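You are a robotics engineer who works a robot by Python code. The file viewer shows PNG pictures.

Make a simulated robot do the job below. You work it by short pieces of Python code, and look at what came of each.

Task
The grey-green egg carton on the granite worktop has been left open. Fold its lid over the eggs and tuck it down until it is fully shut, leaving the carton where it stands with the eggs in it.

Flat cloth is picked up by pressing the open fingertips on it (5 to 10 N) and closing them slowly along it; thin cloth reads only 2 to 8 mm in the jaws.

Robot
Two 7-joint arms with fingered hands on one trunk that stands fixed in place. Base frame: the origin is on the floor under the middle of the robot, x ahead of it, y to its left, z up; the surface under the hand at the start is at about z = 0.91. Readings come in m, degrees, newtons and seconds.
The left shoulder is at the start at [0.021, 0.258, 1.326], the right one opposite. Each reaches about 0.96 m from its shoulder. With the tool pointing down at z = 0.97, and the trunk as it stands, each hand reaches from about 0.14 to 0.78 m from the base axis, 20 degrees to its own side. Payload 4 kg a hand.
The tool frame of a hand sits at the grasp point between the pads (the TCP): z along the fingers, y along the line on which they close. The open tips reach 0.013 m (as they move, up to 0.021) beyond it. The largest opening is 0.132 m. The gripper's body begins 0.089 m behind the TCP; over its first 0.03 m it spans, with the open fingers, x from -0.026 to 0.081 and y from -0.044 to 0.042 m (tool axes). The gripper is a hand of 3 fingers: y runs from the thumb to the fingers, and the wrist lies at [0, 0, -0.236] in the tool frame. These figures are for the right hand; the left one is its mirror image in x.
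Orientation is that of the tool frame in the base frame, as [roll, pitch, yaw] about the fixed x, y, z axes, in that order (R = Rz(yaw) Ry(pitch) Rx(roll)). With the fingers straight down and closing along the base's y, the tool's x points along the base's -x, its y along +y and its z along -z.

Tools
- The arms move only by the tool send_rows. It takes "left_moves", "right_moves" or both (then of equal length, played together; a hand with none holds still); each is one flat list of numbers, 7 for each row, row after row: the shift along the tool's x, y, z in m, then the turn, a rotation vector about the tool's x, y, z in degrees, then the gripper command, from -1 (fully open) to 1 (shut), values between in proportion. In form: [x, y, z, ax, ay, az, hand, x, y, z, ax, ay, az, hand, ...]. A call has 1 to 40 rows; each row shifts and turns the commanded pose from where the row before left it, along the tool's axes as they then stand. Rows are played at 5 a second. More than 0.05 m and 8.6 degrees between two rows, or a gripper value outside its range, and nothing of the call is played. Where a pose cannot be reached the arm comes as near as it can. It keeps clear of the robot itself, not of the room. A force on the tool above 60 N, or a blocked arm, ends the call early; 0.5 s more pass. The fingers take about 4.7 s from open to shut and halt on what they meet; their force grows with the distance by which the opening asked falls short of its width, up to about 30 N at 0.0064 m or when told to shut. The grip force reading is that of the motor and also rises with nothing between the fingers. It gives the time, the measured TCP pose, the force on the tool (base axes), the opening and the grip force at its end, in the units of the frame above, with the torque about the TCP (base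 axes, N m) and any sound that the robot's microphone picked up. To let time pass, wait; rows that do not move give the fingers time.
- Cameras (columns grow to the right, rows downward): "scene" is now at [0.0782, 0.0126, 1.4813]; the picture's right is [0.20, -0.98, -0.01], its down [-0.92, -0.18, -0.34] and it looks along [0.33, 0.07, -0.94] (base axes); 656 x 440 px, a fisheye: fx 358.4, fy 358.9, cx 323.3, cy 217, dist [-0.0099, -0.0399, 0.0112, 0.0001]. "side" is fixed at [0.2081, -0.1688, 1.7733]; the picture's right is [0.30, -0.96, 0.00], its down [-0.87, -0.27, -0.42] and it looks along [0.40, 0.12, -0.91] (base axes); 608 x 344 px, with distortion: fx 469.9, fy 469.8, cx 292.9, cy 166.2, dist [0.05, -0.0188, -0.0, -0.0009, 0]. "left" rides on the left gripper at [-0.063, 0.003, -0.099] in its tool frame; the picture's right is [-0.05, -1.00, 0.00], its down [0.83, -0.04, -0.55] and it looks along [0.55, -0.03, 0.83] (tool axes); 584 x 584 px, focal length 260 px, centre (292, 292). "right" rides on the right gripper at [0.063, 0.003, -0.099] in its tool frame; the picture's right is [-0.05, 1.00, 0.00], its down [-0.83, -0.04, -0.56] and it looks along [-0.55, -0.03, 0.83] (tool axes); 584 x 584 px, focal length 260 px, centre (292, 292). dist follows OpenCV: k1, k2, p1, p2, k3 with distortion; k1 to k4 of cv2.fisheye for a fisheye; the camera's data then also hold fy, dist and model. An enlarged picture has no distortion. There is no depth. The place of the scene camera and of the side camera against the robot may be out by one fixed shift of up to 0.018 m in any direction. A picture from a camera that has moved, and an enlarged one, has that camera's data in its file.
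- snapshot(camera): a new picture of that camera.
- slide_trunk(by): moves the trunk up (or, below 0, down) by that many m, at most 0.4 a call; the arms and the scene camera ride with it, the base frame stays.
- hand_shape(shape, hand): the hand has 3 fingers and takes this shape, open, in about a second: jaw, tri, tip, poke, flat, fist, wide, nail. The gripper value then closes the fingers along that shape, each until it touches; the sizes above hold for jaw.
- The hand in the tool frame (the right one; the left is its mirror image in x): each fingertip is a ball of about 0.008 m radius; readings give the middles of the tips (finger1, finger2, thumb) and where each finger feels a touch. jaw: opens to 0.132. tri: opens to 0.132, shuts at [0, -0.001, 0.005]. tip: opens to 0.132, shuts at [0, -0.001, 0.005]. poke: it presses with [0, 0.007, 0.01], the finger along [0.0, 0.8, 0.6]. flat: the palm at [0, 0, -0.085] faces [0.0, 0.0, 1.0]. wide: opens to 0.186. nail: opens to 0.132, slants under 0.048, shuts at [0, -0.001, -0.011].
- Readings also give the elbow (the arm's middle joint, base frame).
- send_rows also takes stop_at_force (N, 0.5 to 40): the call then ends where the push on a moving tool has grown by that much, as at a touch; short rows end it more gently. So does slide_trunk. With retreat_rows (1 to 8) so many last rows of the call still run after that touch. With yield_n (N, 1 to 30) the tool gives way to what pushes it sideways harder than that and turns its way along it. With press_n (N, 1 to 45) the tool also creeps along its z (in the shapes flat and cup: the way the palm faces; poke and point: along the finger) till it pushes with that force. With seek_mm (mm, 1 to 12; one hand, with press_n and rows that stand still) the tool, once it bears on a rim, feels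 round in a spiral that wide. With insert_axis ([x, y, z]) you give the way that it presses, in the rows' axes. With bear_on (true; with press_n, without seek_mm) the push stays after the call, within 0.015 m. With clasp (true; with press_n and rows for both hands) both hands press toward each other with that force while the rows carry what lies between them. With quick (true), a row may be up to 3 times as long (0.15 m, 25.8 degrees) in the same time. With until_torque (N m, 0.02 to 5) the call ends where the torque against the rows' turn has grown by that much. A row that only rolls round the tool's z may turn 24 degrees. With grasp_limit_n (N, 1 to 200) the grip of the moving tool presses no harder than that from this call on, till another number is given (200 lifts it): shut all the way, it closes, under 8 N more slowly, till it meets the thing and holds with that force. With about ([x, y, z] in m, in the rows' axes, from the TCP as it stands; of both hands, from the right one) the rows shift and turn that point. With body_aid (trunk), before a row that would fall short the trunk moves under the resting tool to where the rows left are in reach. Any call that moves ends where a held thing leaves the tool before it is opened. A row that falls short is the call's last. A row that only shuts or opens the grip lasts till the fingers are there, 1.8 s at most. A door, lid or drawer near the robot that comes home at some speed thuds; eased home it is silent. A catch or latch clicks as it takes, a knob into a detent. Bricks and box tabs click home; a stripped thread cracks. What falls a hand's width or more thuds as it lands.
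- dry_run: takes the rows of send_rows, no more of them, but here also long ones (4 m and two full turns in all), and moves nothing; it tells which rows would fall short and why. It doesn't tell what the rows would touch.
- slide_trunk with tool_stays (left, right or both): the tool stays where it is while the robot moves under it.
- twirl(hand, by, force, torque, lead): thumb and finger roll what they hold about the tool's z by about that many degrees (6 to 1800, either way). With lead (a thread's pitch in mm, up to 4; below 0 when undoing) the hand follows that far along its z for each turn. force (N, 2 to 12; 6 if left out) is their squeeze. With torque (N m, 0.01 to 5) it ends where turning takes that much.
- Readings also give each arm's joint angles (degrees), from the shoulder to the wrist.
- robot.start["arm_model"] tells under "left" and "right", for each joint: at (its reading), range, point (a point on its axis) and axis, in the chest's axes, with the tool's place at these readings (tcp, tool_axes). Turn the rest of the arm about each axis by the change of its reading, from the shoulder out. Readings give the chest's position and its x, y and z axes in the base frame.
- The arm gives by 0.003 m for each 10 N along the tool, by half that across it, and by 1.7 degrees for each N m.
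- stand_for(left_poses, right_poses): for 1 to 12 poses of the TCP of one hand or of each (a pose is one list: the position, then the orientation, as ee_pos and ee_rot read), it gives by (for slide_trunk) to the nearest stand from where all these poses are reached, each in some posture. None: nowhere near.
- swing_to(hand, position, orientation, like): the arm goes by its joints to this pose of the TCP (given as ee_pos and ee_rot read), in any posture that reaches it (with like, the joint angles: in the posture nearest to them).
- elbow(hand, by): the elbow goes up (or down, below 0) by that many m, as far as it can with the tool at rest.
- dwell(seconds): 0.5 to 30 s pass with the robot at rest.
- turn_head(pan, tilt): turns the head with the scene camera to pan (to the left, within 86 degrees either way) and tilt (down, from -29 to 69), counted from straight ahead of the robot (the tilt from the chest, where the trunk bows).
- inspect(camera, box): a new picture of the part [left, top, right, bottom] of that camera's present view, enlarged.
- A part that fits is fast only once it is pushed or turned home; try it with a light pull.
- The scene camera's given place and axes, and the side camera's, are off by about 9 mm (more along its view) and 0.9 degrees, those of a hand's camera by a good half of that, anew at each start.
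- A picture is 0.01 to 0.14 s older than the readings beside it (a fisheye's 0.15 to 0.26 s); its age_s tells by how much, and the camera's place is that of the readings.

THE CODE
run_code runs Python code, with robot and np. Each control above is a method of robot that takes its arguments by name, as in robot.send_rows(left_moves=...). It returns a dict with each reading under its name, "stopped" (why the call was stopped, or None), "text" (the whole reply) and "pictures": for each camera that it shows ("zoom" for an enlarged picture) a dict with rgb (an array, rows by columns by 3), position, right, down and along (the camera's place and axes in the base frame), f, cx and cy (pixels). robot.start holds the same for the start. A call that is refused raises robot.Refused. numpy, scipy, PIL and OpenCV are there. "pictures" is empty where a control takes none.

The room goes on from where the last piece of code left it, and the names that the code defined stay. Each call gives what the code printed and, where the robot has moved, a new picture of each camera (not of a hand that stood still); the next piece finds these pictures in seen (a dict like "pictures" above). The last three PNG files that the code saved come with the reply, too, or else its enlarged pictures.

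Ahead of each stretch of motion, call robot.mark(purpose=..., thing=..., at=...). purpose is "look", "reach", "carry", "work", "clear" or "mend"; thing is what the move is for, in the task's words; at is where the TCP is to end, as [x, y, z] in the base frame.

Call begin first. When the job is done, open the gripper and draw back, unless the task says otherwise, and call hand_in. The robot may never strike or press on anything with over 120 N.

Request:
begin()

```text
The code runs in /workdir/runs/start0.
t: 0.0
left_ee_pos: [0.4672, 0.1465, 1.2784]
left_ee_rot: [-180.0, -0.2, -179.8]
left_wrist_force: [0.0, 0.6, -0.1]
left_moment: [0.01, -0.01, -0.01]
left_gripper_width: 0.1319
left_finger_force: 0.1
left_shape: jaw
left_fingertips: [[-0.0124, 0.0743, 0.005], [0.0115, 0.0739, 0.0048], [0.0001, -0.0749, 0.0038]]
left_joint angles: [99.2, 41.3, -68.4, 113.9, 106.6, -111.4, 166.9]
left_elbow: [0.2901, 0.4593, 1.3729]
right_ee_pos: [0.5733, -0.322, 1.1734]
right_ee_rot: [180.0, -0.1, -180.0]
right_wrist_force: [0.2, -0.1, -0.6]
right_moment: [-0.02, 0.01, 0.01]
right_gripper_width: 0.1315
right_finger_force: 0.0
right_shape: jaw
right_fingertips: [[0.0125, 0.0745, 0.0046], [-0.0126, 0.0749, 0.0051], [-0.0002, -0.0748, 0.0042]]
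right_joint angles: [90.4, 51.6, -74.5, 77.4, -94.2, 103.7, 115.2]
right_elbow: [0.2571, -0.5052, 1.3279]
trunk travel left (down, up): [-0.352, 0.11]
chest position: [-0.0135, -0.0024, 1.3262]
chest axes: [[0.9994, 0.0004, -0.0359], [-0.0004, 1.0, 0.0006], [0.0359, -0.0006, 0.9994]]
head pan, tilt: [11.4, 68.0]
at 0 s; pictures: scene, right, left, side
```

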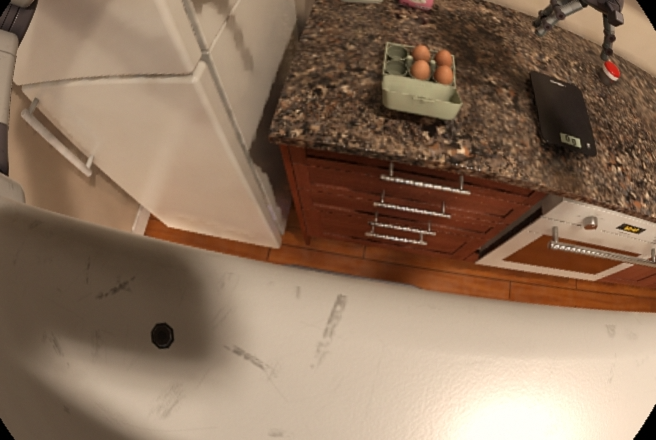

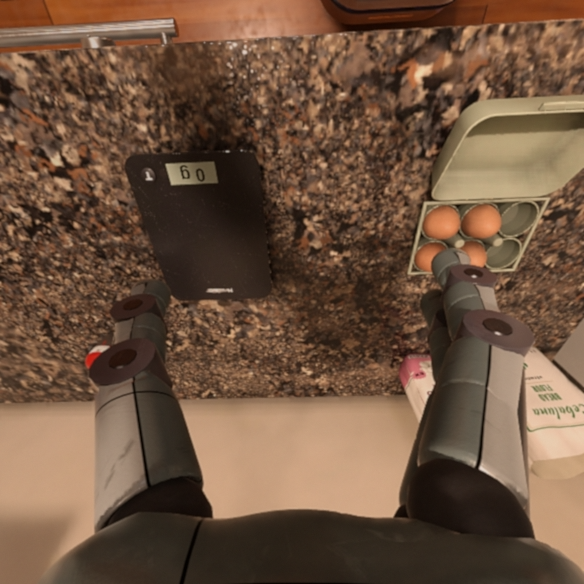

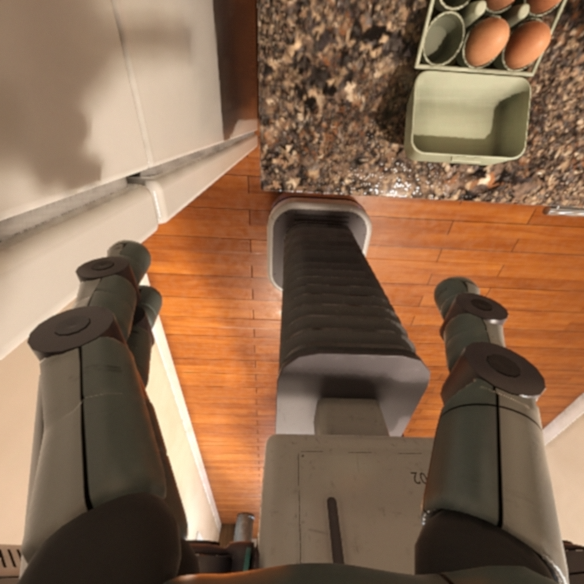

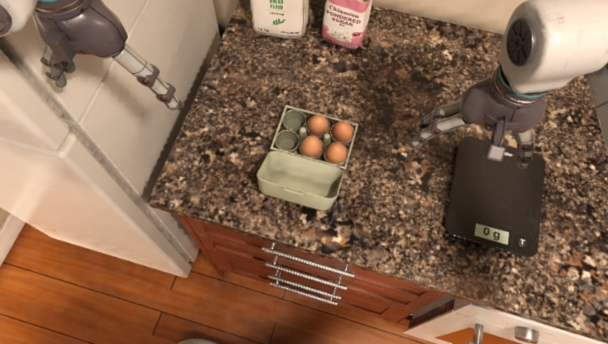

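```python
from PIL import Image
import cv2
print(robot.start.keys())
for k,p in robot.start['pictures'].items():
    print(k,{a:(np.round(b,4).tolist() if not isinstance(b,str) else b) for a,b in p.items() if a!='rgb'})
Z={}
Z['side']=robot.inspect(camera='side',box=[240,90,375,225])['pictures']['zoom']
Z['scene']=robot.inspect(camera='scene',box=[365,25,475,135])['pictures']['zoom']
Z['left']=robot.inspect(camera='left',box=[390,0,580,190])['pictures']['zoom']
Z['right']=robot.inspect(camera='right',box=[394,90,584,280])['pictures']['zoom']
for k,p in Z.items():
    print(k,p['rgb'].shape,{a:(np.round(b,4).tolist() if not isinstance(b,str) else b) for a,b in p.items() if a!='rgb'})
    Image.fromarray(p['rgb']).save(f'z_{k}.png')
print(robot.start['arm_model'])
```

```text
dict_keys(['stopped', 'text', 't', 'left_ee_pos', 'left_ee_rot', 'left_wrist_force', 'left_moment', 'left_gripper_width', 'left_finger_force', 'left_shape', 'left_fingertips', 'left_joint angles', 'left_elbow', 'right_ee_pos', 'right_ee_rot', 'right_wrist_force', 'right_moment', 'right_gripper_width', 'right_finger_force', 'right_shape', 'right_fingertips', 'right_joint angles', 'right_elbow', 'trunk travel left (down, up)', 'chest position', 'chest axes', 'head pan, tilt', 'pictures', 'arm_model'])
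scene {'position': [0.0782, 0.0126, 1.4813], 'right': [0.198, -0.9802, -0.0077], 'down': [-0.9217, -0.1835, -0.3417], 'along': [0.3336, 0.0748, -0.9398], 'f': 358.4, 'cx': 323.3, 'cy': 217.0, 'fy': 358.9, 'dist': [-0.0099, -0.0399, 0.0112, 0.0001], 'model': 'fisheye', 'age_s': 0.181}
right {'position': [0.5119, -0.3202, 1.2722], 'right': [0.0522, 0.9987, 0.001], 'down': [0.8324, -0.0441, 0.5524], 'along': [0.5517, -0.0279, -0.8335], 'f': 259.5, 'cx': 292.0, 'cy': 292.0, 'age_s': 0.116}
left {'position': [0.5301, 0.1501, 1.3769], 'right': [0.0516, -0.9987, -0.0002], 'down': [-0.8304, -0.043, 0.5556], 'along': [-0.5548, -0.0285, -0.8315], 'f': 259.5, 'cx': 292.0, 'cy': 292.0, 'age_s': 0.11}
side {'position': [0.2081, -0.1688, 1.7733], 'right': [0.2953, -0.9554, 0.0], 'down': [-0.8682, -0.2683, -0.4175], 'along': [0.3988, 0.1233, -0.9087], 'f': 469.9, 'cx': 292.9, 'cy': 166.2, 'fy': 469.8, 'dist': [0.05, -0.0188, -0.0, -0.0009, 0.0], 'model': 'radial', 'age_s': 0.107}
side (346, 608, 3) {'position': [0.2081, -0.1688, 1.7733], 'right': [0.2953, -0.9554, 0.0], 'down': [-0.8682, -0.2683, -0.4175], 'along': [0.3988, 0.1233, -0.9087], 'f': 1203.8, 'cx': 266.5, 'cy': 194.9, 'age_s': 0.107}
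scene (656, 656, 3) {'position': [0.0782, 0.0126, 1.4813], 'right': [0.198, -0.9802, -0.0077], 'down': [-0.9217, -0.1835, -0.3417], 'along': [0.3336, 0.0748, -0.9398], 'f': 1582.3, 'cx': -171.9, 'cy': 1025.5, 'age_s': 0.181}
left (584, 584, 3) {'position': [0.5301, 0.1501, 1.3769], 'right': [0.0516, -0.9987, -0.0002], 'down': [-0.8304, -0.043, 0.5556], 'along': [-0.5548, -0.0285, -0.8315], 'f': 797.6, 'cx': -301.2, 'cy': 897.5, 'age_s': 0.11}
right (584, 584, 3) {'position': [0.5119, -0.3202, 1.2722], 'right': [0.0522, 0.9987, 0.001], 'down': [0.8324, -0.0441, 0.5524], 'along': [0.5517, -0.0279, -0.8335], 'f': 797.6, 'cx': -313.5, 'cy': 620.9, 'age_s': 0.116}
{'left': {'at': [99.17, 41.26, -68.41, 113.9, 106.55, -111.41, 166.88], 'range': [[-66.0, 170.0], [-23.0, 147.0], [-147.0, 147.0], [2.0, 144.0], [-164.0, 164.0], [-115.0, 115.0], [-172.0, 172.0]], 'point': [[0.0354, 0.1854, 0.0007], [0.0354, 0.259, 0.0006], [0.111, 0.3262, 0.0131], [0.3045, 0.4609, 0.0566], [0.3564, 0.3631, 0.1106], [0.4699, 0.1485, 0.2078], [0.472, 0.1484, 0.1528]], 'axis': [[0.0, -1.0, 0.0006], [-0.1627, 0.0006, 0.9867], [-0.7417, -0.6595, -0.1219], [0.3907, -0.2771, -0.8778], [-0.1979, 0.906, -0.3741], [-0.973, -0.2277, -0.0366], [-0.038, 0.0014, 0.9993]], 'slides': [False, False, False, False, False, False, False], 'tcp': [0.4789, 0.1482, -0.0284], 'tool_axes': [[-0.9993, -0.0008, -0.038], [-0.0007, 1.0, -0.0014], [0.038, -0.0014, -0.9993]]}, 'right': {'at': [90.37, 51.65, -74.49, 77.45, -94.15, 103.68, 115.16], 'range': [[-66.0, 170.0], [-23.0, 147.0], [-147.0, 147.0], [2.0, 144.0], [-164.0, 164.0], [-115.0, 115.0], [-172.0, 172.0]], 'point': [[0.0354, -0.1838, 0.0009], [0.0354, -0.2574, 0.0009], [0.0986, -0.3373, 0.0016], [0.2698, -0.5049, 0.0118], [0.3874, -0.4839, 0.0423], [0.58, -0.3203, 0.1094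], [0.5821, -0.3203, 0.0544]], 'axis': [[0.0, -1.0, 0.0006], [0.0099, -0.0006, -1.0], [0.6204, -0.7842, 0.0066], [-0.2192, -0.1653, 0.9616], [0.8699, 0.4133, 0.2693], [-0.4249, 0.9051, -0.0166], [0.0378, -0.0006, -0.9993]], 'slides': [False, False, False, False, False, False, False], 'tcp': [0.5889, -0.3204, -0.1268], 'tool_axes': [[-0.9993, -0.0001, -0.0378], [-0.0001, 1.0, -0.0006], [0.0378, -0.0006, -0.9993]]}}
at 0 s; pictures: z_scene.png, z_left.png, z_right.png
```

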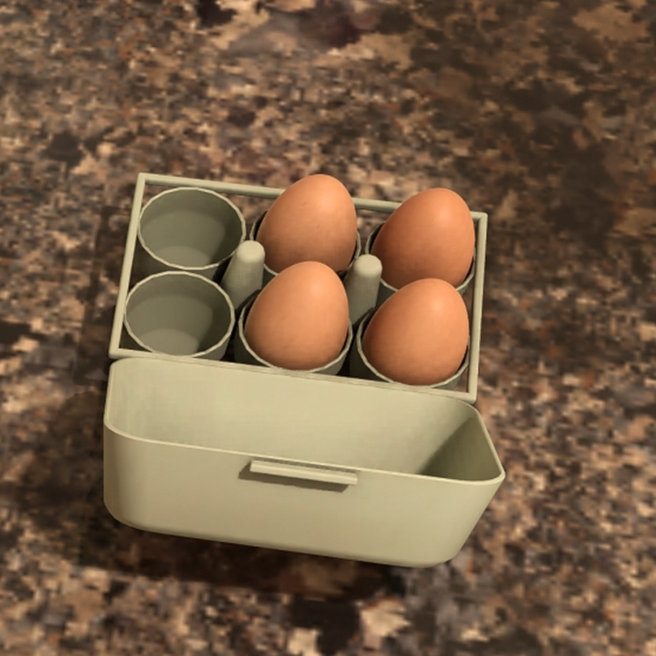

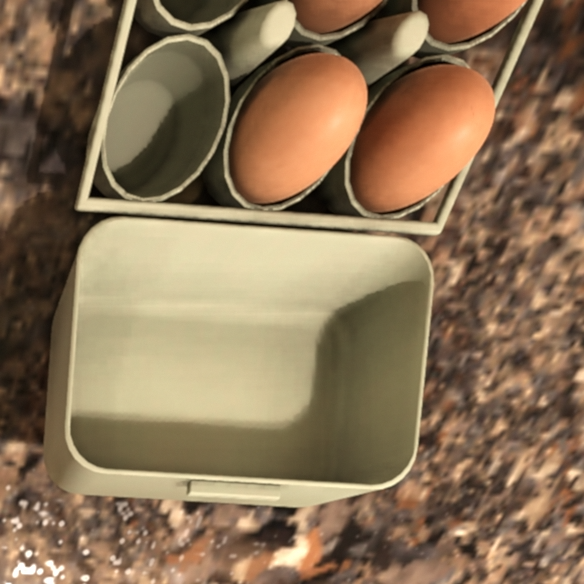

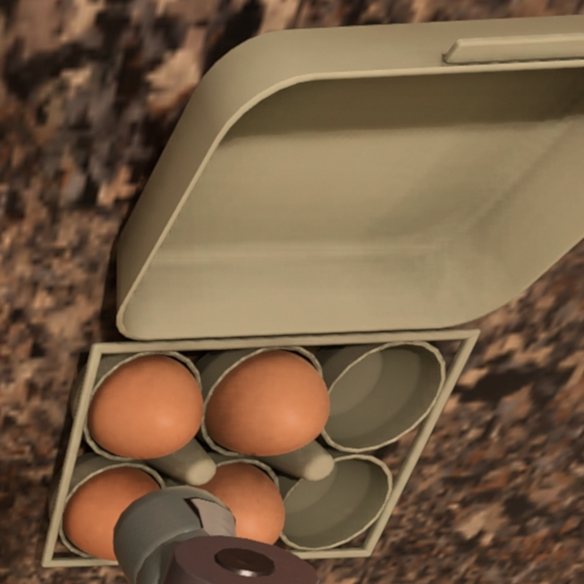

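```python
Z['side']=robot.inspect(camera='side',box=[210,100,410,215])['pictures']['zoom']
p=Z['side'];print(p['rgb'].shape,{a:(np.round(b,4).tolist() if not isinstance(b,str) else b) for a,b in p.items() if a!='rgb'})
Image.fromarray(p['rgb']).resize((p['rgb'].shape[1]*2,p['rgb'].shape[0]*2),Image.LANCZOS).save('z_side.png')
```

```text
(346, 608, 3) {'position': [0.2081, -0.1688, 1.7733], 'right': [0.2953, -0.9554, 0.0], 'down': [-0.8682, -0.2683, -0.4175], 'along': [0.3988, 0.1233, -0.9087], 'f': 1413.1, 'cx': 252.6, 'cy': 198.8, 'age_s': 0.107}
at 0 s; pictures: z_side.png
```

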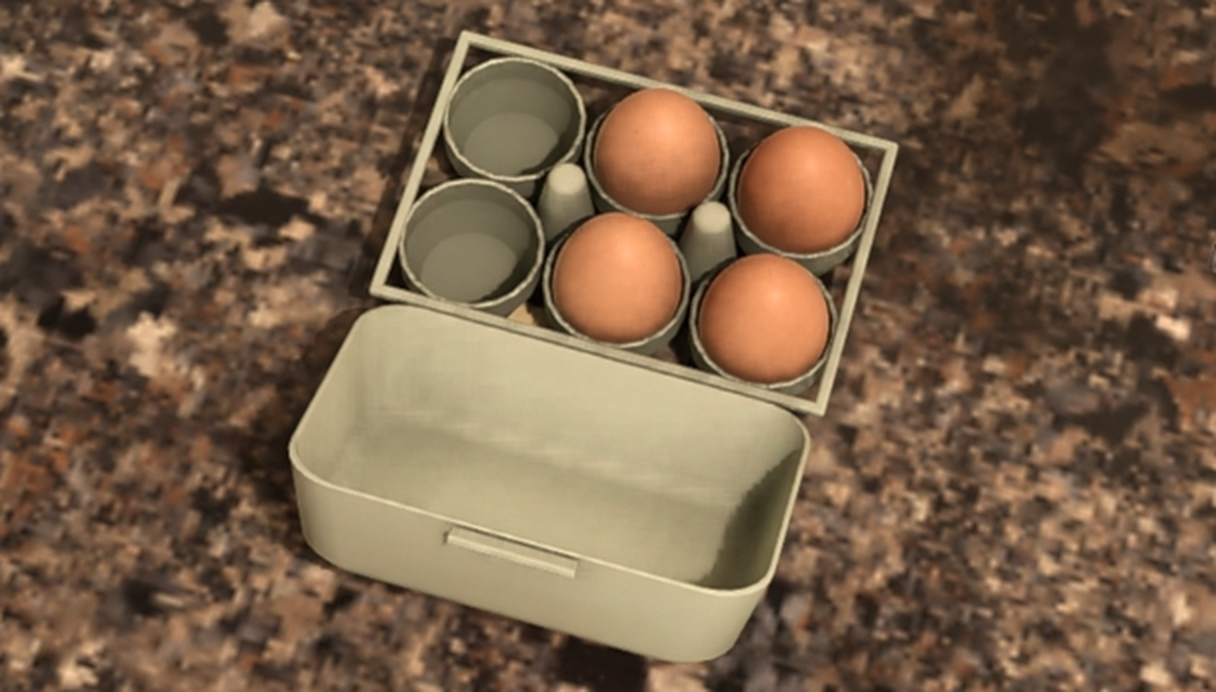

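```python
def ray(p,u,v):
    d=np.array(p['right'])*(u-p['cx'])/p['f']+np.array(p['down'])*(v-p['cy'])/p.get('fy',p['f'])+np.array(p['along'])
    return np.array(p['position']),d/np.linalg.norm(d)
def proj(p,X):
    d=np.array(X)-np.array(p['position'])
    z=d@np.array(p['along'])
    return np.array([p['cx']+p['f']*(d@np.array(p['right']))/z,p['cy']+p.get('fy',p['f'])*(d@np.array(p['down']))/z])
def tri(obs):
    A=np.zeros((3,3));b=np.zeros(3);R=[]
    for p,u,v in obs:
        o,d=ray(p,u,v);M=np.eye(3)-np.outer(d,d);A+=M;b+=M@o;R.append((o,M))
    X=np.linalg.solve(A,b)
    return X,[round(1000*np.linalg.norm(M@(X-o)),1) for o,M in R]
P={'A':dict(scene=(140,174),side=(231.5,16),right=(371,556)),
'B':dict(scene=(487,213),side=(449,72.5),right=(43,565)),
'C':dict(scene=(110,355),side=(185,145.5),left=(77,208),right=(479,330)),
'D':dict(scene=(476,400),side=(412.5,206),left=(441,233),right=(92,343)),
'TL':dict(scene=(252,465),side=(224.5,267),left=(189,488)),
'TR':dict(scene=(357,478),side=(288.5,284),left=(280,491),right=(455,46)),
'PL':dict(scene=(251,250),side=(284,89),left=(281,17),right=(318,466)),
'PR':dict(scene=(368,264),side=(356,108),left=(412,28),right=(201,471)),
}
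W={}
for k,o in P.items():
    X,e=tri([(Z[c],*uv) for c,uv in o.items()]);W[k]=X
    print(k,X.round(4),e)
    if 'left' in o and 'right' in o:
        print('   hands',tri([(Z[c],*o[c]) for c in ('left','right')]))
```

```text
A [ 7.111e-01 -1.000e-04  9.317e-01] [np.float64(2.3), np.float64(3.7), np.float64(5.1)]
B [ 0.7091 -0.1566  0.9355] [np.float64(1.2), np.float64(3.4), np.float64(2.4)]
C [ 0.5995 -0.0035  0.9377] [np.float64(2.3), np.float64(2.4), np.float64(7.0), np.float64(9.2)]
   hands (array([ 0.60024176, -0.00594619,  0.94032462]), [np.float64(7.7), np.float64(7.7)])
D [ 0.5984 -0.1585  0.9422] [np.float64(1.5), np.float64(2.3), np.float64(6.3), np.float64(6.7)]
   hands (array([ 0.5982918 , -0.16093238,  0.94247518]), [np.float64(6.1), np.float64(6.1)])
TL [ 0.4987 -0.0602  0.9986] [np.float64(1.0), np.float64(2.2), np.float64(1.4)]
TR [ 0.5045 -0.1005  0.9936] [np.float64(1.1), np.float64(1.2), np.float64(6.8), np.float64(7.9)]
   hands (array([ 0.50513614, -0.10177684,  0.99484131]), [np.float64(7.2), np.float64(7.2)])
PL [ 0.6522 -0.0561  0.9521] [np.float64(2.4), np.float64(2.7), np.float64(5.3), np.float64(6.5)]
   hands (array([ 0.6524918 , -0.05941511,  0.95356145]), [np.float64(5.2), np.float64(5.2)])
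PR [ 0.6518 -0.1057  0.9535] [np.float64(2.0), np.float64(2.7), np.float64(5.2), np.float64(6.3)]
   hands (array([ 0.65190529, -0.10873362,  0.95437626]), [np.float64(5.1), np.float64(5.1)])
at 0 s; pictures: none, as the robot has not moved
```

```python
np.set_printoptions(suppress=True,precision=4)
G={}
G['side']=robot.inspect(camera='side',box=[150,60,480,260])['pictures']['zoom']
G['scene']=robot.inspect(camera='scene',box=[300,0,570,180])['pictures']['zoom']
G['left']=robot.inspect(camera='left',box=[294,0,584,230])['pictures']['zoom']
G['right']=robot.inspect(camera='right',box=[224,10,584,370])['pictures']['zoom']
res=0.001
xs=np.arange(0.86,0.40,-res);ys=np.arange(0.2,-0.42,-res)
def rect(p,z):
    X,Y=np.meshgrid(xs,ys,indexing='ij');D=np.stack([X,Y,np.full_like(X,z)],-1)-np.array(p['position'])
    zz=D@np.array(p['along']);u=p['cx']+p['f']*(D@np.array(p['right']))/zz;v=p['cy']+p['f']*(D@np.array(p['down']))/zz
    return cv2.remap(p['rgb'],u.astype('f4'),v.astype('f4'),cv2.INTER_LINEAR)
RI={k:rect(p,0.91) for k,p in G.items()}
Image.fromarray(np.vstack([np.hstack([RI['side'],RI['scene']]),np.hstack([RI['left'],RI['right']])])).save('rect.png')
```

```text
at 0 s; pictures: rect.png
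```

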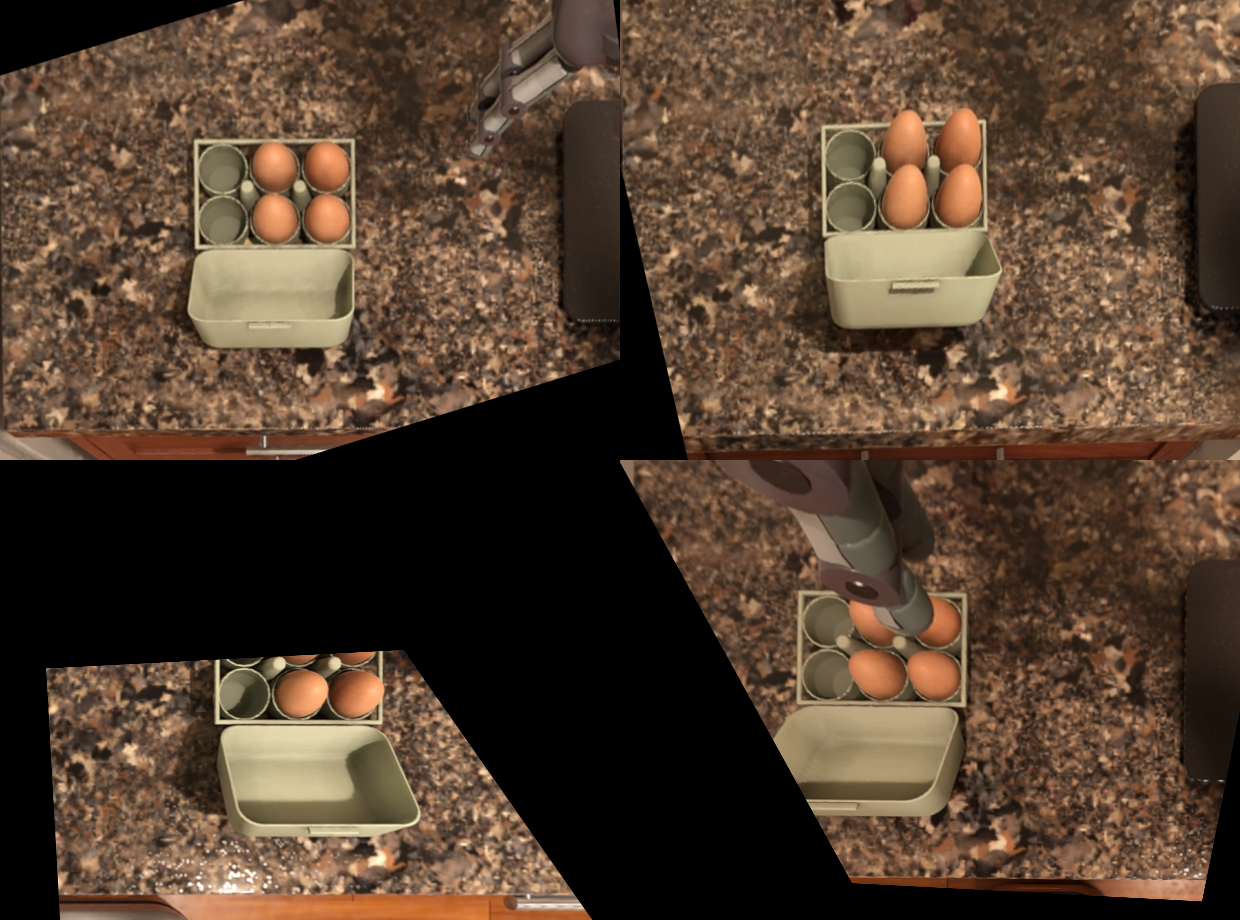

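```python
from scipy.optimize import least_squares
from scipy.spatial.transform import Rotation as Rot
gr={k:cv2.GaussianBlur(cv2.cvtColor(v,cv2.COLOR_RGB2GRAY),(0,0),1.0) for k,v in RI.items()}
tracks=[]
h=16;s=26
for i in range(45,415,24):
  for j in range(45,575,24):
    if 110<i<365 and 165<j<380: continue
    if j>535 or (i<180 and j>450): continue
    T=gr['side'][i-h:i+h+1,j-h:j+h+1]
    if T.min()==0: continue
    ob={'side':proj(G['side'],[xs[i],ys[j],0.91])}
    for c in ('scene','left','right'):
        S=gr[c][i-h-s:i+h+s+1,j-h-s:j+h+s+1]
        if S.shape!=(2*(h+s)+1,)*2: continue
        m=cv2.matchTemplate(S,T,cv2.TM_CCOEFF_NORMED);_,mv,_,(b,a)=cv2.minMaxLoc(m)
        if mv>0.8 and 0<a<2*s and 0<b<2*s:
            da=0.5*(m[a-1,b]-m[a+1,b])/(m[a-1,b]-2*m[a,b]+m[a+1,b]);db=0.5*(m[a,b-1]-m[a,b+1])/(m[a,b-1]-2*m[a,b]+m[a,b+1])
            ob[c]=proj(G[c],[xs[i]-(a+da-s)*res,ys[j]-(b+db-s)*res,0.91])
    if len(ob)>1: tracks.append(((xs[i],ys[j]),ob))
print(len(tracks),{c:sum(c in t[1] for t in tracks) for c in G})
cams=['side','scene','left','right']
def adj(p,d):
    R=Rot.from_rotvec(d[3:]).as_matrix();q=dict(p);q['position']=np.array(p['position'])+d[:3]
    for a in('right','down','along'):q[a]=R@np.array(p[a])
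    return q
keys=list(P)
def resid(x):
    D={c:x[6*i:6*i+6] for i,c in enumerate(cams)};zt=x[24];r=[]
    for c in cams:
        sp,sr=(0.009,0.6) if c in('side','scene') else (0.003,0.35)
        r+=list(D[c][:3]/sp)+list(np.degrees(D[c][3:])/sr)
    r.append((zt-0.91)/0.004)
    g={c:adj(G[c],D[c]) for c in cams};z={c:adj(Z[c],D[c]) for c in cams}
    o=25
    for k in keys:
        X=x[o:o+3];o+=3
        for c,uv in P[k].items(): r+=list((proj(z[c],X)-uv)/(4 if k[0]=='T' else 1.5))
    for _,ob in tracks:
        X=[x[o],x[o+1],zt];o+=2
        for c,uv in ob.items(): r+=list((proj(g[c],X)-uv)/0.6)
    return np.array(r)
x0=np.r_[np.zeros(24),0.91,np.concatenate([W[k] for k in keys]),np.concatenate([t[0] for t in tracks])]
sol=least_squares(resid,x0,loss='soft_l1',x_scale=0.01,max_nfev=25)
x=sol.x;DD={c:x[6*i:6*i+6] for i,c in enumerate(cams)}
for c in cams:print(c,DD[c][:3],np.degrees(DD[c][3:]))
print('table',x[24],np.sqrt(np.mean(sol.fun**2)))
for i,k in enumerate(keys):W[k]=x[25+3*i:28+3*i];print(k,W[k])
ZA={c:adj(Z[c],DD[c]) for c in cams}
```

```text
204 {'side': 204, 'scene': 202, 'left': 65, 'right': 124}
side [0.0036 0.0076 0.0051] [-0.4697  0.3472 -0.2299]
scene [ 0.0015 -0.0064 -0.0014] [ 1.0842 -0.1659 -0.448 ]
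left [ 0.0034  0.0019 -0.0046] [-0.2428 -0.082   0.3544]
right [-0.0075  0.0022  0.0058] [-0.4008 -0.15    0.8727]
table 0.9086898754453919 0.30050501586307254
A [ 0.6998 -0.0022  0.9433]
B [ 0.7011 -0.1556  0.9426]
C [ 0.5968 -0.0024  0.9415]
D [ 0.5977 -0.1568  0.9417]
TL [ 0.5025 -0.0604  0.9941]
TR [ 0.5026 -0.0992  0.9952]
PL [ 0.65   -0.0544  0.9554]
PR [ 0.6503 -0.1038  0.9553]
at 0 s; pictures: none, as the robot has not moved
```

```python
H=np.array([0.596,-0.0795,0.942])
def lidpt(a,b,d,th):
    t=np.radians(th);return H+a*np.array([np.cos(t),0,np.sin(t)])+b*np.array([0,1,0])+d*np.array([-np.sin(t),0,np.cos(t)])
def rr(L0,L1,w,r):
    pts=[]
    for (ca,cb,a0) in((L1-r,w-r,0),(L0+r,w-r,90),(L0+r,-w+r,180),(L1-r,-w+r,270)):
        for t in np.radians(np.linspace(a0,a0+90,8)):pts.append((ca+r*np.cos(t),cb+r*np.sin(t)))
    return pts
def overlay(p,th,dep=0.044,ins=0.006,sc=1):
    im=cv2.resize(p['rgb'],None,fx=sc,fy=sc).copy()
    for pts,d,col in((rr(0.001,0.105,0.077,0.016),0,(255,0,0)),(rr(0.001+ins,0.105-ins,0.077-ins,0.014),dep,(0,0,255))):
        uv=np.array([proj(p,lidpt(a,b,d,th)) for a,b in pts])*sc
        cv2.polylines(im,[np.round(uv).astype('i4')],True,col,1,cv2.LINE_AA)
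    return im
ims=[cv2.resize(overlay(ZA[c],147.5),(656,656)) for c in('scene','left','right')]
s_=overlay(ZA['side'],147.5,sc=2)[20:676,270:926]
Image.fromarray(np.vstack([np.hstack(ims[:2]),np.hstack([ims[2],s_])])).save('ov.png')
```

```text
at 0 s; pictures: ov.png
```

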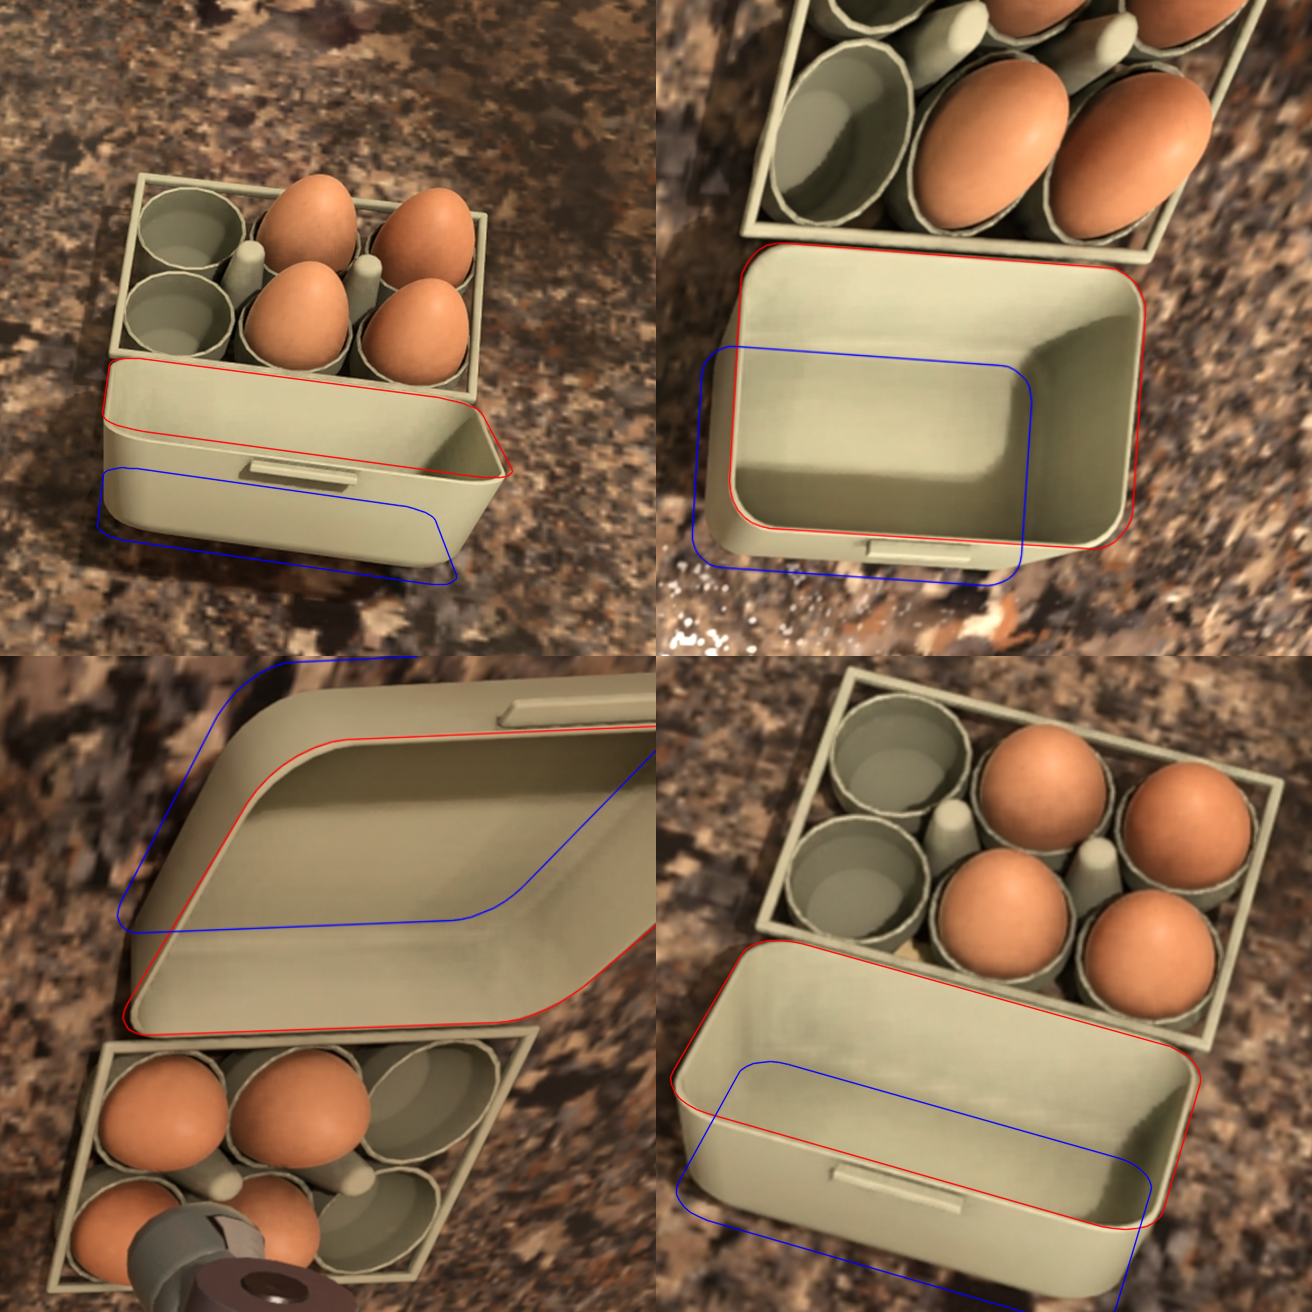

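```python
ims=[cv2.resize(overlay(ZA[c],147.5,0.039,0.009),(656,656)) for c in('scene','left','right')]
s_=overlay(ZA['side'],147.5,0.039,0.009,sc=2)[20:676,270:926]
Image.fromarray(np.vstack([np.hstack(ims[:2]),np.hstack([ims[2],s_])])).save('ov.png')
for a,d in((0.105,0),(0.096,0.039),(0.01,0.039)):print(lidpt(a,0,d,147.5))
```

```text
[ 0.5074 -0.0795  0.9984]
[ 0.4941 -0.0795  0.9607]
[ 0.5666 -0.0795  0.9145]
at 0 s; pictures: ov.png
```

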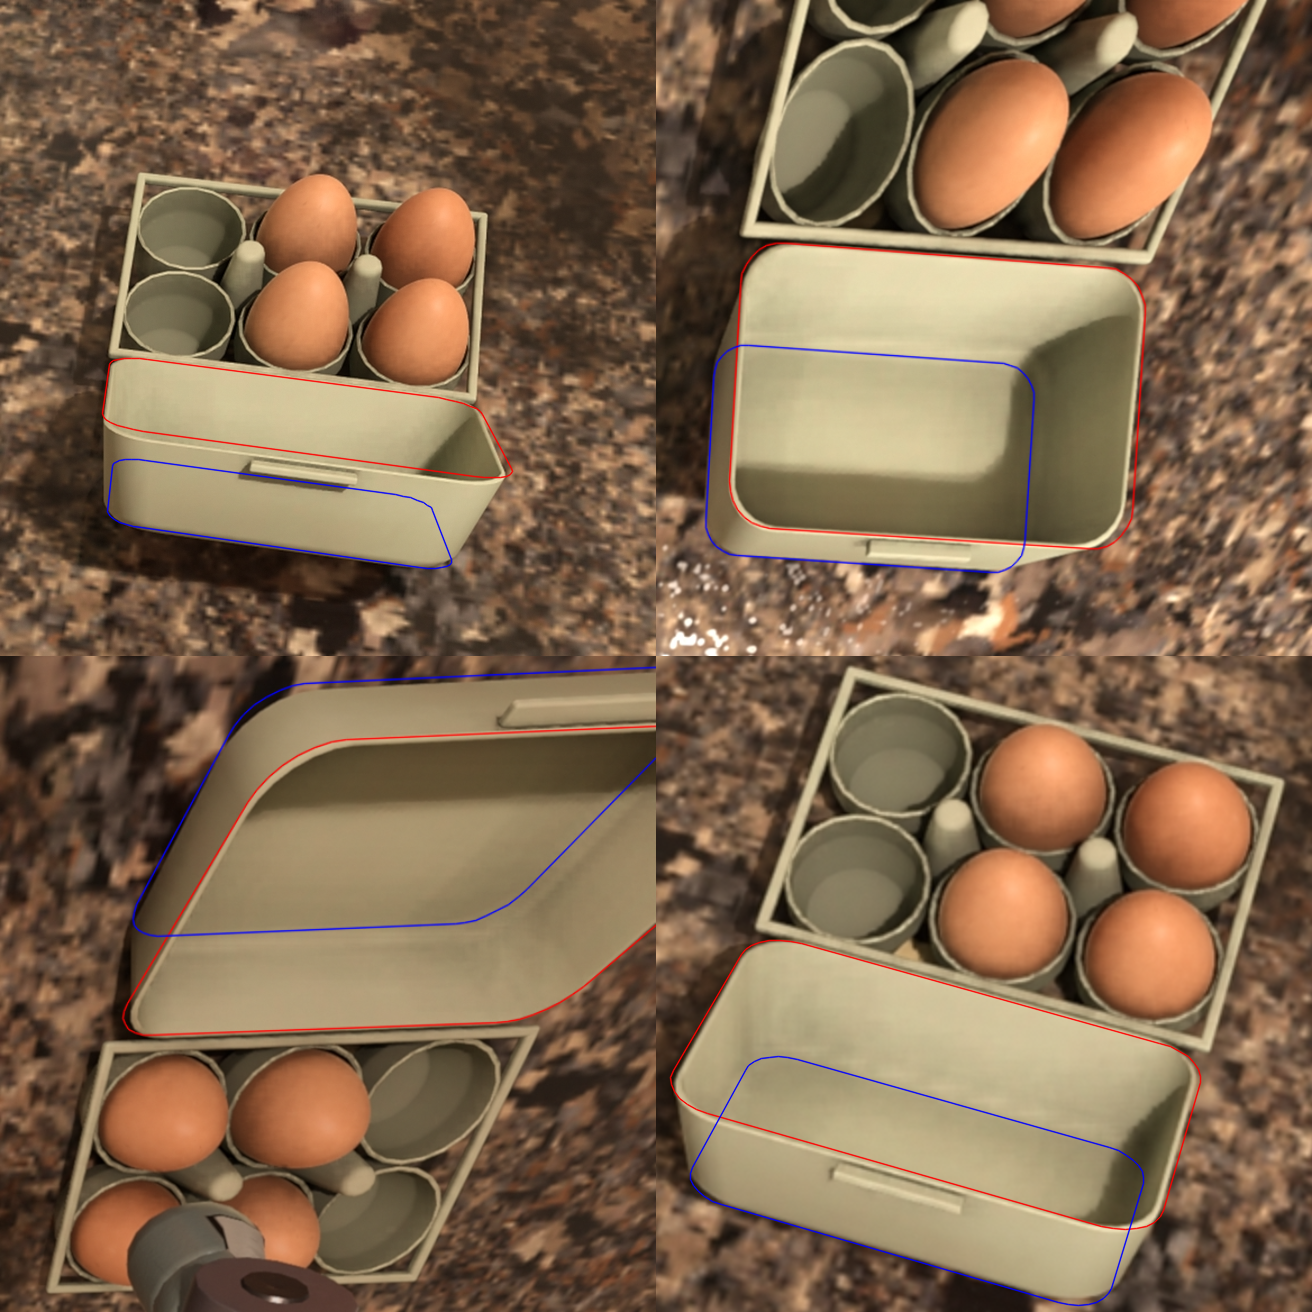

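```python
def Rp(p):  # fingers pointing forward, p degrees below level; closing along base y
    t=np.radians(p);z=np.array([np.cos(t),0,-np.sin(t)]);y=np.array([0,1.,0]);return np.c_[np.cross(y,z),y,z]
def pose(r): return np.array(r['right_ee_pos']),Rot.from_euler('xyz',r['right_ee_rot'],degrees=True).as_matrix()
def rows(p0,R0,poses,g):
    out=[]
    for p,R in poses:
        out+=list(R0.T@(p-p0))+list(Rot.from_matrix(R0.T@R).as_rotvec(degrees=True))+[g];p0,R0=p,R
    return [float(v) for v in out]
TIP=np.array([-0.012,0.008,0.005])
def tcp_for(a,d,th,pitch,b=0.0):
    R=Rp(pitch);return lidpt(a,b,d,th)-R@TIP,R
pc,Rc=tcp_for(0.084,0.047,147.5,37)
pre=pc+np.array([-0.024,0,0.004])
print(pc,pre)
p0,R0=pose(robot.start)
c1=p0+np.array([-0.05,0.10,-0.03]);c2=pre+np.array([-0.035,-0.01,0.07])
N=24;app=[]
rv=Rot.from_matrix(R0.T@Rc).as_rotvec()
for i in range(1,N+1):
    s=i/N;s=s*s*(3-2*s)
    app.append(((1-s)**3*p0+3*s*(1-s)**2*c1+3*s*s*(1-s)*c2+s**3*pre,R0@Rot.from_rotvec(rv*s).as_matrix()))
print(np.array([p for p,_ in app])[::2])
def arcpose(th):
    return tcp_for(np.interp(th,[0,120,147.5],[0.080,0.078,0.084]),0.047,th,np.interp(th,[5,135,147.5],[88,38,37]))
arc=[arcpose(t) for t in np.linspace(147.5,0,15)]
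print(np.array([p for p,_ in arc]))
print(robot.dry_run(right_moves=rows(p0,R0,app+arc,0.9))['text'])
```

```text
[ 0.4887 -0.0875  0.9409] [ 0.4647 -0.0875  0.9449]
[[ 0.5725 -0.3205  1.1729]
 [ 0.5666 -0.309   1.169 ]
 [ 0.5551 -0.2876  1.1598]
 [ 0.5384 -0.2584  1.1438]
 [ 0.5182 -0.2241  1.1203]
 [ 0.497  -0.1883  1.0906]
 [ 0.4782 -0.1548  1.0573]
 [ 0.4646 -0.127   1.024 ]
 [ 0.4579 -0.107   0.9941]
 [ 0.4575 -0.095   0.9704]
 [ 0.4609 -0.0894  0.9543]
 [ 0.4642 -0.0877  0.946 ]]
[[ 0.4887 -0.0875  0.9409]
 [ 0.4929 -0.0875  0.957 ]
 [ 0.4994 -0.0875  0.9723]
 [ 0.5076 -0.0875  0.9868]
 [ 0.5176 -0.0875  1.001 ]
 [ 0.53   -0.0875  1.0131]
 [ 0.5443 -0.0875  1.0227]
 [ 0.56   -0.0875  1.0295]
 [ 0.5766 -0.0875  1.0333]
 [ 0.5936 -0.0875  1.0339]
 [ 0.6103 -0.0875  1.0315]
 [ 0.6263 -0.0875  1.026 ]
 [ 0.6408 -0.0875  1.0177]
 [ 0.6536 -0.0875  1.0069]
 [ 0.6638 -0.0875  0.9936]]
right hand would fall short: row 20, 21, 22 (row 20: joint 5, 7 at its end (1 is at the shoulder); short by 0.011 m and 3.0 degrees; another posture of the arm reaches the last pose; with body_aid the robot looks for a place from which the rows are in reach)
right fingertips at the last pose, as now bent (base frame): [[0.651, -0.012, 0.991], [0.675, -0.012, 0.992], [0.663, -0.161, 0.993]]
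at 0 s; pictures: scene, side
```

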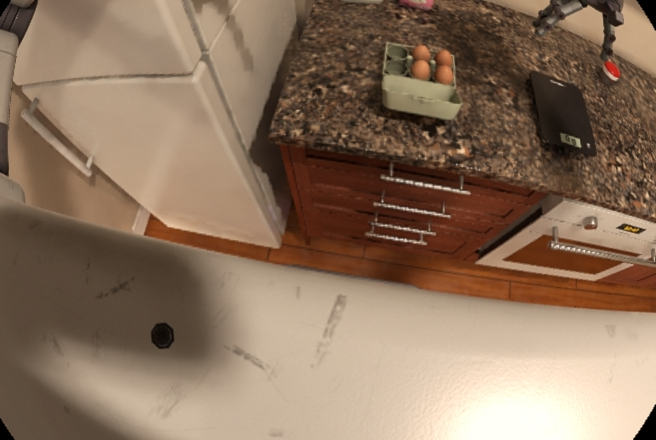

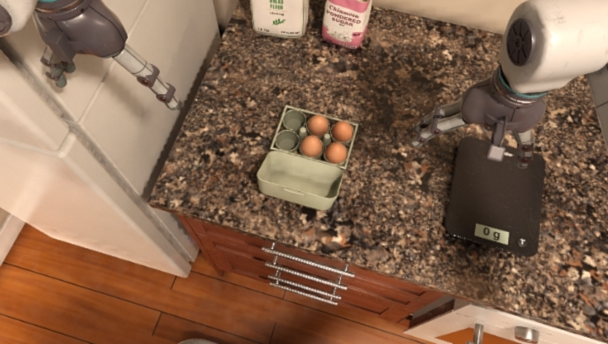

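```python
AM=robot.start['arm_model']['right'];CP=np.array(robot.start['chest position']);CA=np.array(robot.start['chest axes']).T
def fk(q):
    R=np.eye(3);t=np.zeros(3);pts=[]
    for i in range(7):
        pt=np.array(AM['point'][i]);pts.append(CP+CA@(R@pt+t))
        Ri=Rot.from_rotvec(np.array(AM['axis'][i])*np.radians(q[i]-AM['at'][i])).as_matrix()
        t=t+R@(pt-Ri@pt);R=R@Ri
    return CP+CA@(R@np.array(AM['tcp'])+t),CA@R@np.array(AM['tool_axes']).T,pts
rng=np.array(AM['range'])
def track(poses,q):
    Q=[]
    for p,R in poses:
        def f(x):
            pp,RR,_=fk(x);return np.r_[(pp-p)*1000,Rot.from_matrix(R.T@RR).as_rotvec(degrees=True)*5,(x-q)*0.1,(x-rng.mean(1))/(rng[:,1]-rng[:,0])*4]
        q=least_squares(f,q,bounds=(rng[:,0],rng[:,1]),max_nfev=15).x;Q.append(q)
    return np.array(Q)
def Rpy(p,yaw,roll=0): return Rot.from_euler('z',yaw,degrees=True).as_matrix()@Rp(p)@Rot.from_euler('z',roll,degrees=True).as_matrix()
def mkapp(pre,Rc,N=24):
    c1=p0+np.array([-0.05,0.08,-0.03]);c2=pre+np.array([-0.03,-0.02,0.07]);o=[]
    rv=Rot.from_matrix(R0.T@Rc).as_rotvec()
    for i in range(1,N+1):
        s=i/N;s=s*s*(3-2*s)
        o.append(((1-s)**3*p0+3*s*(1-s)**2*c1+3*s*s*(1-s)*c2+s**3*pre,R0@Rot.from_rotvec(rv*s).as_matrix()))
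    return o
for pit,yaw,roll in((37,0,0),(35,20,0),(33,30,0),(35,20,-12),(33,30,-20),(30,40,-25)):
    Q=track(mkapp(pre,Rpy(pit,yaw,roll),10),np.array(AM['at']))
    print(pit,yaw,roll,Q[-1].round(0),Q.min(0).round(0),Q.max(0).round(0),fk(Q[-1])[2][3],Rpy(pit,yaw,roll)[:,1])
```

```text
37 0 0 [  61.   42.  -85.  123. -164.   82.  172.] [  59.   42.  -85.   80. -164.   82.  117.] [ 89.  58. -74. 127. -95. 102. 172.] [ 0.2576 -0.4636  1.1867] [0. 1. 0.]
35 20 0 [  78.   49. -104.  126. -164.   58.  172.] [  57.   49. -104.   80. -164.   58.  116.] [ 89.  61. -73. 129. -94. 102. 172.] [ 0.259  -0.4955  1.2578] [-0.342   0.9397  0.    ]
33 30 0 [  14.   50.  -42.  125. -164.   43.  124.] [  14.   50.  -78.   80. -164.   43.  116.] [ 89.  63. -42. 129. -94. 102. 150.] [ 0.0928 -0.5061  1.1007] [-0.5    0.866  0.   ]
35 20 -12 [  91.   42. -117.  126. -164.   60.  172.] [  59.   42. -117.   80. -164.   60.  116.] [ 91.  60. -73. 130. -95. 102. 172.] [ 0.2922 -0.4669  1.3051] [-0.4466  0.8784 -0.1703]
33 30 -20 [  14.   50.  -42.  125. -164.   43.  104.] [  14.   50.  -82.   80. -164.   43.  104.] [ 89.  62. -42. 130. -95. 102. 134.] [ 0.0925 -0.5058  1.1003] [-0.6312  0.7207 -0.2868]
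30 40 -25 [  41.   61.  -71.  122. -164.   28.  112.] [  41.   52.  -80.   80. -164.   28.  112.] [ 89.  65. -71. 129. -94. 102. 121.] [ 0.1519 -0.5414  1.1839] [-0.7444  0.5584 -0.366 ]
at 0 s; pictures: none, as the robot has not moved
```

```python
for pit,yaw,roll in((45,0,0),(50,0,0),(55,0,0),(50,15,-10),(50,25,-15),(48,35,-20),(55,20,0),(50,25,0),(50,25,15)):
    Rr=Rpy(pit,yaw,roll)
    Q=track(mkapp(pre,Rr,10),np.array(AM['at']))
    print(pit,yaw,roll,Q[-1].round(0),fk(Q[-1])[2][3],Rr[:,1],'slope',np.degrees(np.arctan2(-Rr[2,2],Rr[0,2])).round())
    print('   ',robot.dry_run(right_moves=rows(p0,R0,mkapp(pre,Rr),0.9))['text'].split('\n')[0])
```

```text
45 0 0 [  57.   41.  -82.  123. -164.   83.  172.] [ 0.2525 -0.4587  1.172 ] [0. 1. 0.] slope 45.0
    every row is in reach
50 0 0 [  61.   41.  -84.  120. -157.   82.  172.] [ 0.2635 -0.4566  1.1868] [0. 1. 0.] slope 50.0
    every row is in reach
55 0 0 [  65.   40.  -86.  118. -148.   81.  171.] [ 0.2739 -0.4544  1.2031] [0. 1. 0.] slope 55.0
    every row is in reach
50 15 -10 [  62.   47.  -85.  122. -153.   68.  148.] [ 0.2431 -0.4883  1.2022] [-0.3834  0.9168 -0.1116] slope 51.0
    every row is in reach
50 25 -15 [  61.   51.  -83.  121. -148.   59.  131.] [ 0.2271 -0.5054  1.2076] [-0.5879  0.7916 -0.1664] slope 53.0
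    every row is in reach
48 35 -20 [  60.   55.  -83.  120. -142.   48.  112.] [ 0.2098 -0.5208  1.2119] [-0.7472  0.624  -0.2289] slope 54.0
    every row is in reach
55 20 0 [  62.   48.  -83.  119. -143.   66.  148.] [ 0.2419 -0.4914  1.2061] [-0.342   0.9397  0.    ] slope 57.0
    every row is in reach
50 25 0 [  59.   51.  -81.  121. -148.   59.  145.] [ 0.2233 -0.5056  1.2017] [-0.4226  0.9063  0.    ] slope 53.0
    every row is in reach
50 25 15 [  57.   51.  -79.  121. -148.   59.  158.] [ 0.2196 -0.5057  1.1961] [-0.2285  0.9592  0.1664] slope 53.0
    every row is in reach
at 0 s; pictures: scene, side
```

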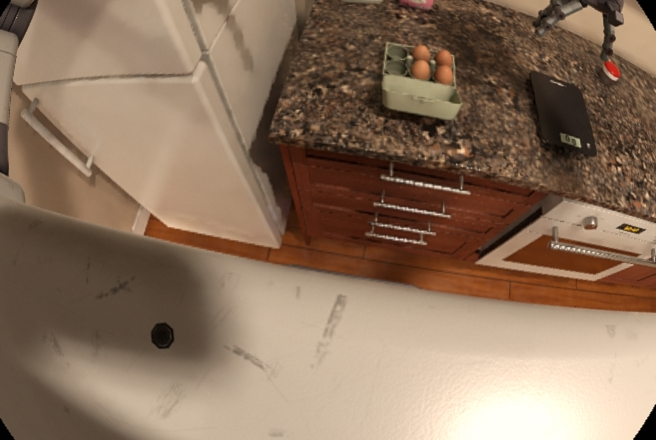

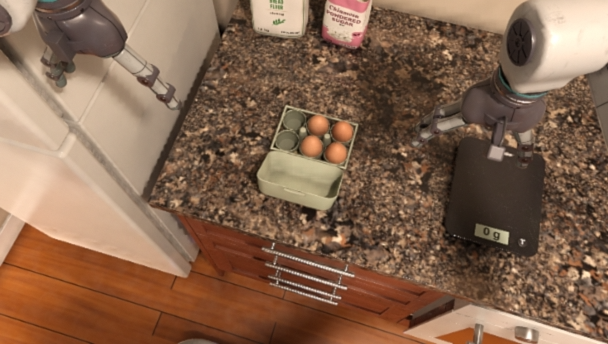

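```python
Rc=Rpy(46,15,0)
tip_pre=np.array([0.474,-0.082,0.950])
pre=tip_pre-Rc@TIP
app=mkapp(pre,Rc,24)
mv=rows(p0,R0,app,1.0)
d=robot.dry_run(right_moves=mv)['text'];print(d)
print(track(app[1::2],np.array(AM['at']))[-1])
if 'every row is in reach' in d:
    robot.mark(purpose='reach',thing='lid of the egg carton',at=[float(v) for v in pre])
    r=robot.send_rows(right_moves=mv);print(r['text']);print(pre)
```

```text
every row is in reach
right fingertips at the last pose, as now bent (base frame): [[0.439, -0.022, 0.936], [0.456, -0.017, 0.953], [0.485, -0.164, 0.945]]
[  57.5915   49.2653  -82.2575  124.3766 -159.1029   67.0665  158.8668]
t: 6.0
left_ee_pos: [0.4673, 0.1471, 1.2773]
left_ee_rot: [-180.0, -0.2, -179.8]
left_wrist_force: [0.2, -0.4, -0.5]
left_moment: [-0.01, 0.03, -0.02]
left_gripper_width: 0.1319
left_finger_force: 0.0
left_shape: jaw
left_fingertips: [[-0.0124, 0.0743, 0.005], [0.0115, 0.0739, 0.0048], [0.0001, -0.0749, 0.0038]]
left_joint angles: [99.2, 41.2, -68.5, 113.7, 106.5, -111.5, 166.8]
left_elbow: [0.2901, 0.4593, 1.3729]
right_ee_pos: [0.4636, -0.0931, 0.9475]
right_ee_rot: [-180.0, 44.0, -165.3]
right_wrist_force: [0.0, 0.8, 0.3]
right_moment: [-0.01, -0.01, -0.02]
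right_gripper_width: 0.0
right_finger_force: 2.4
right_shape: jaw
right_fingertips: [[0.0123, 0.0019, 0.0039], [-0.0124, 0.0005, 0.004], [-0.0004, -0.0049, 0.0023]]
right_joint angles: [64.3, 49.2, -88.7, 125.3, -158.2, 67.1, 163.3]
right_elbow: [0.2342, -0.4947, 1.2123]
right joints allow a turn about the tool's z of: [30.0, -360.0]
trunk travel left (down, up): [-0.352, 0.11]
chest position: [-0.0161, -0.0, 1.3258]
chest axes: [[0.9994, 0.0, -0.0355], [0.0, 1.0, 0.0001], [0.0355, -0.0001, 0.9994]]
head pan, tilt: [11.4, 68.0]
[ 0.4644 -0.0929  0.9453]
at 6 s; pictures: scene, right, side
```

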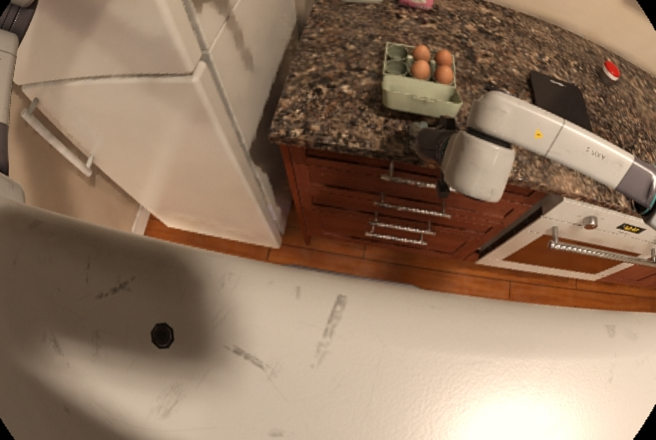

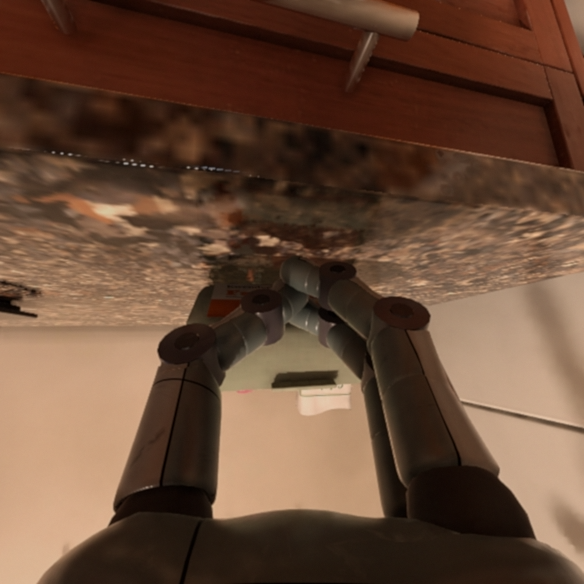

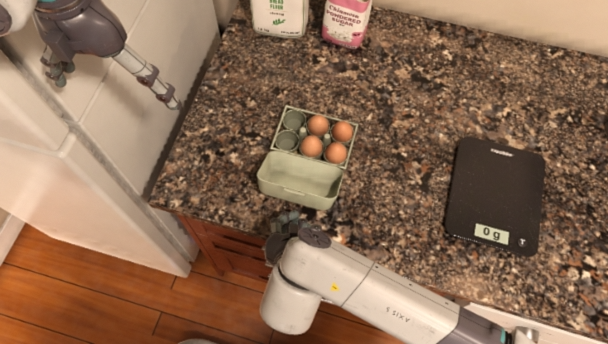

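```python
def tips(r):
    p,R=pose(r);return [p+R@np.array(t) for t in r['right_fingertips']]
def view(cam,box,th,r,sc=1,name=None,gam=1.0):
    p=robot.inspect(camera=cam,box=box)['pictures']['zoom']
    if cam!='right':p=adj(p,DD[cam])
    p=dict(p);p['rgb']=(255*(p['rgb']/255.)**gam).astype('u1')
    im=overlay(p,th,0.039,0.009,sc) if th is not None else cv2.resize(p['rgb'],None,fx=sc,fy=sc)
    for X in tips(r)+[W[k] for k in 'ABCD']:
        cv2.circle(im,tuple(int(v) for v in np.round(proj(p,X)*sc)),3,(0,255,255),-1)
    Image.fromarray(im).save(name or f'v_{cam}.png');return p
view('side',[190,140,410,265],147.5,r,2,gam=0.7);view('left',[390,40,584,234],147.5,r,gam=0.7);pr=view('right',[170,220,390,440],147.5,r,1.5,gam=0.6)
print(tips(r))
```

```text
[array([ 0.4572, -0.0928,  0.9362]), array([ 0.4748, -0.0896,  0.9532]), array([ 0.4667, -0.0974,  0.9461])]
at 6 s; pictures: v_side.png, v_left.png, v_right.png
```

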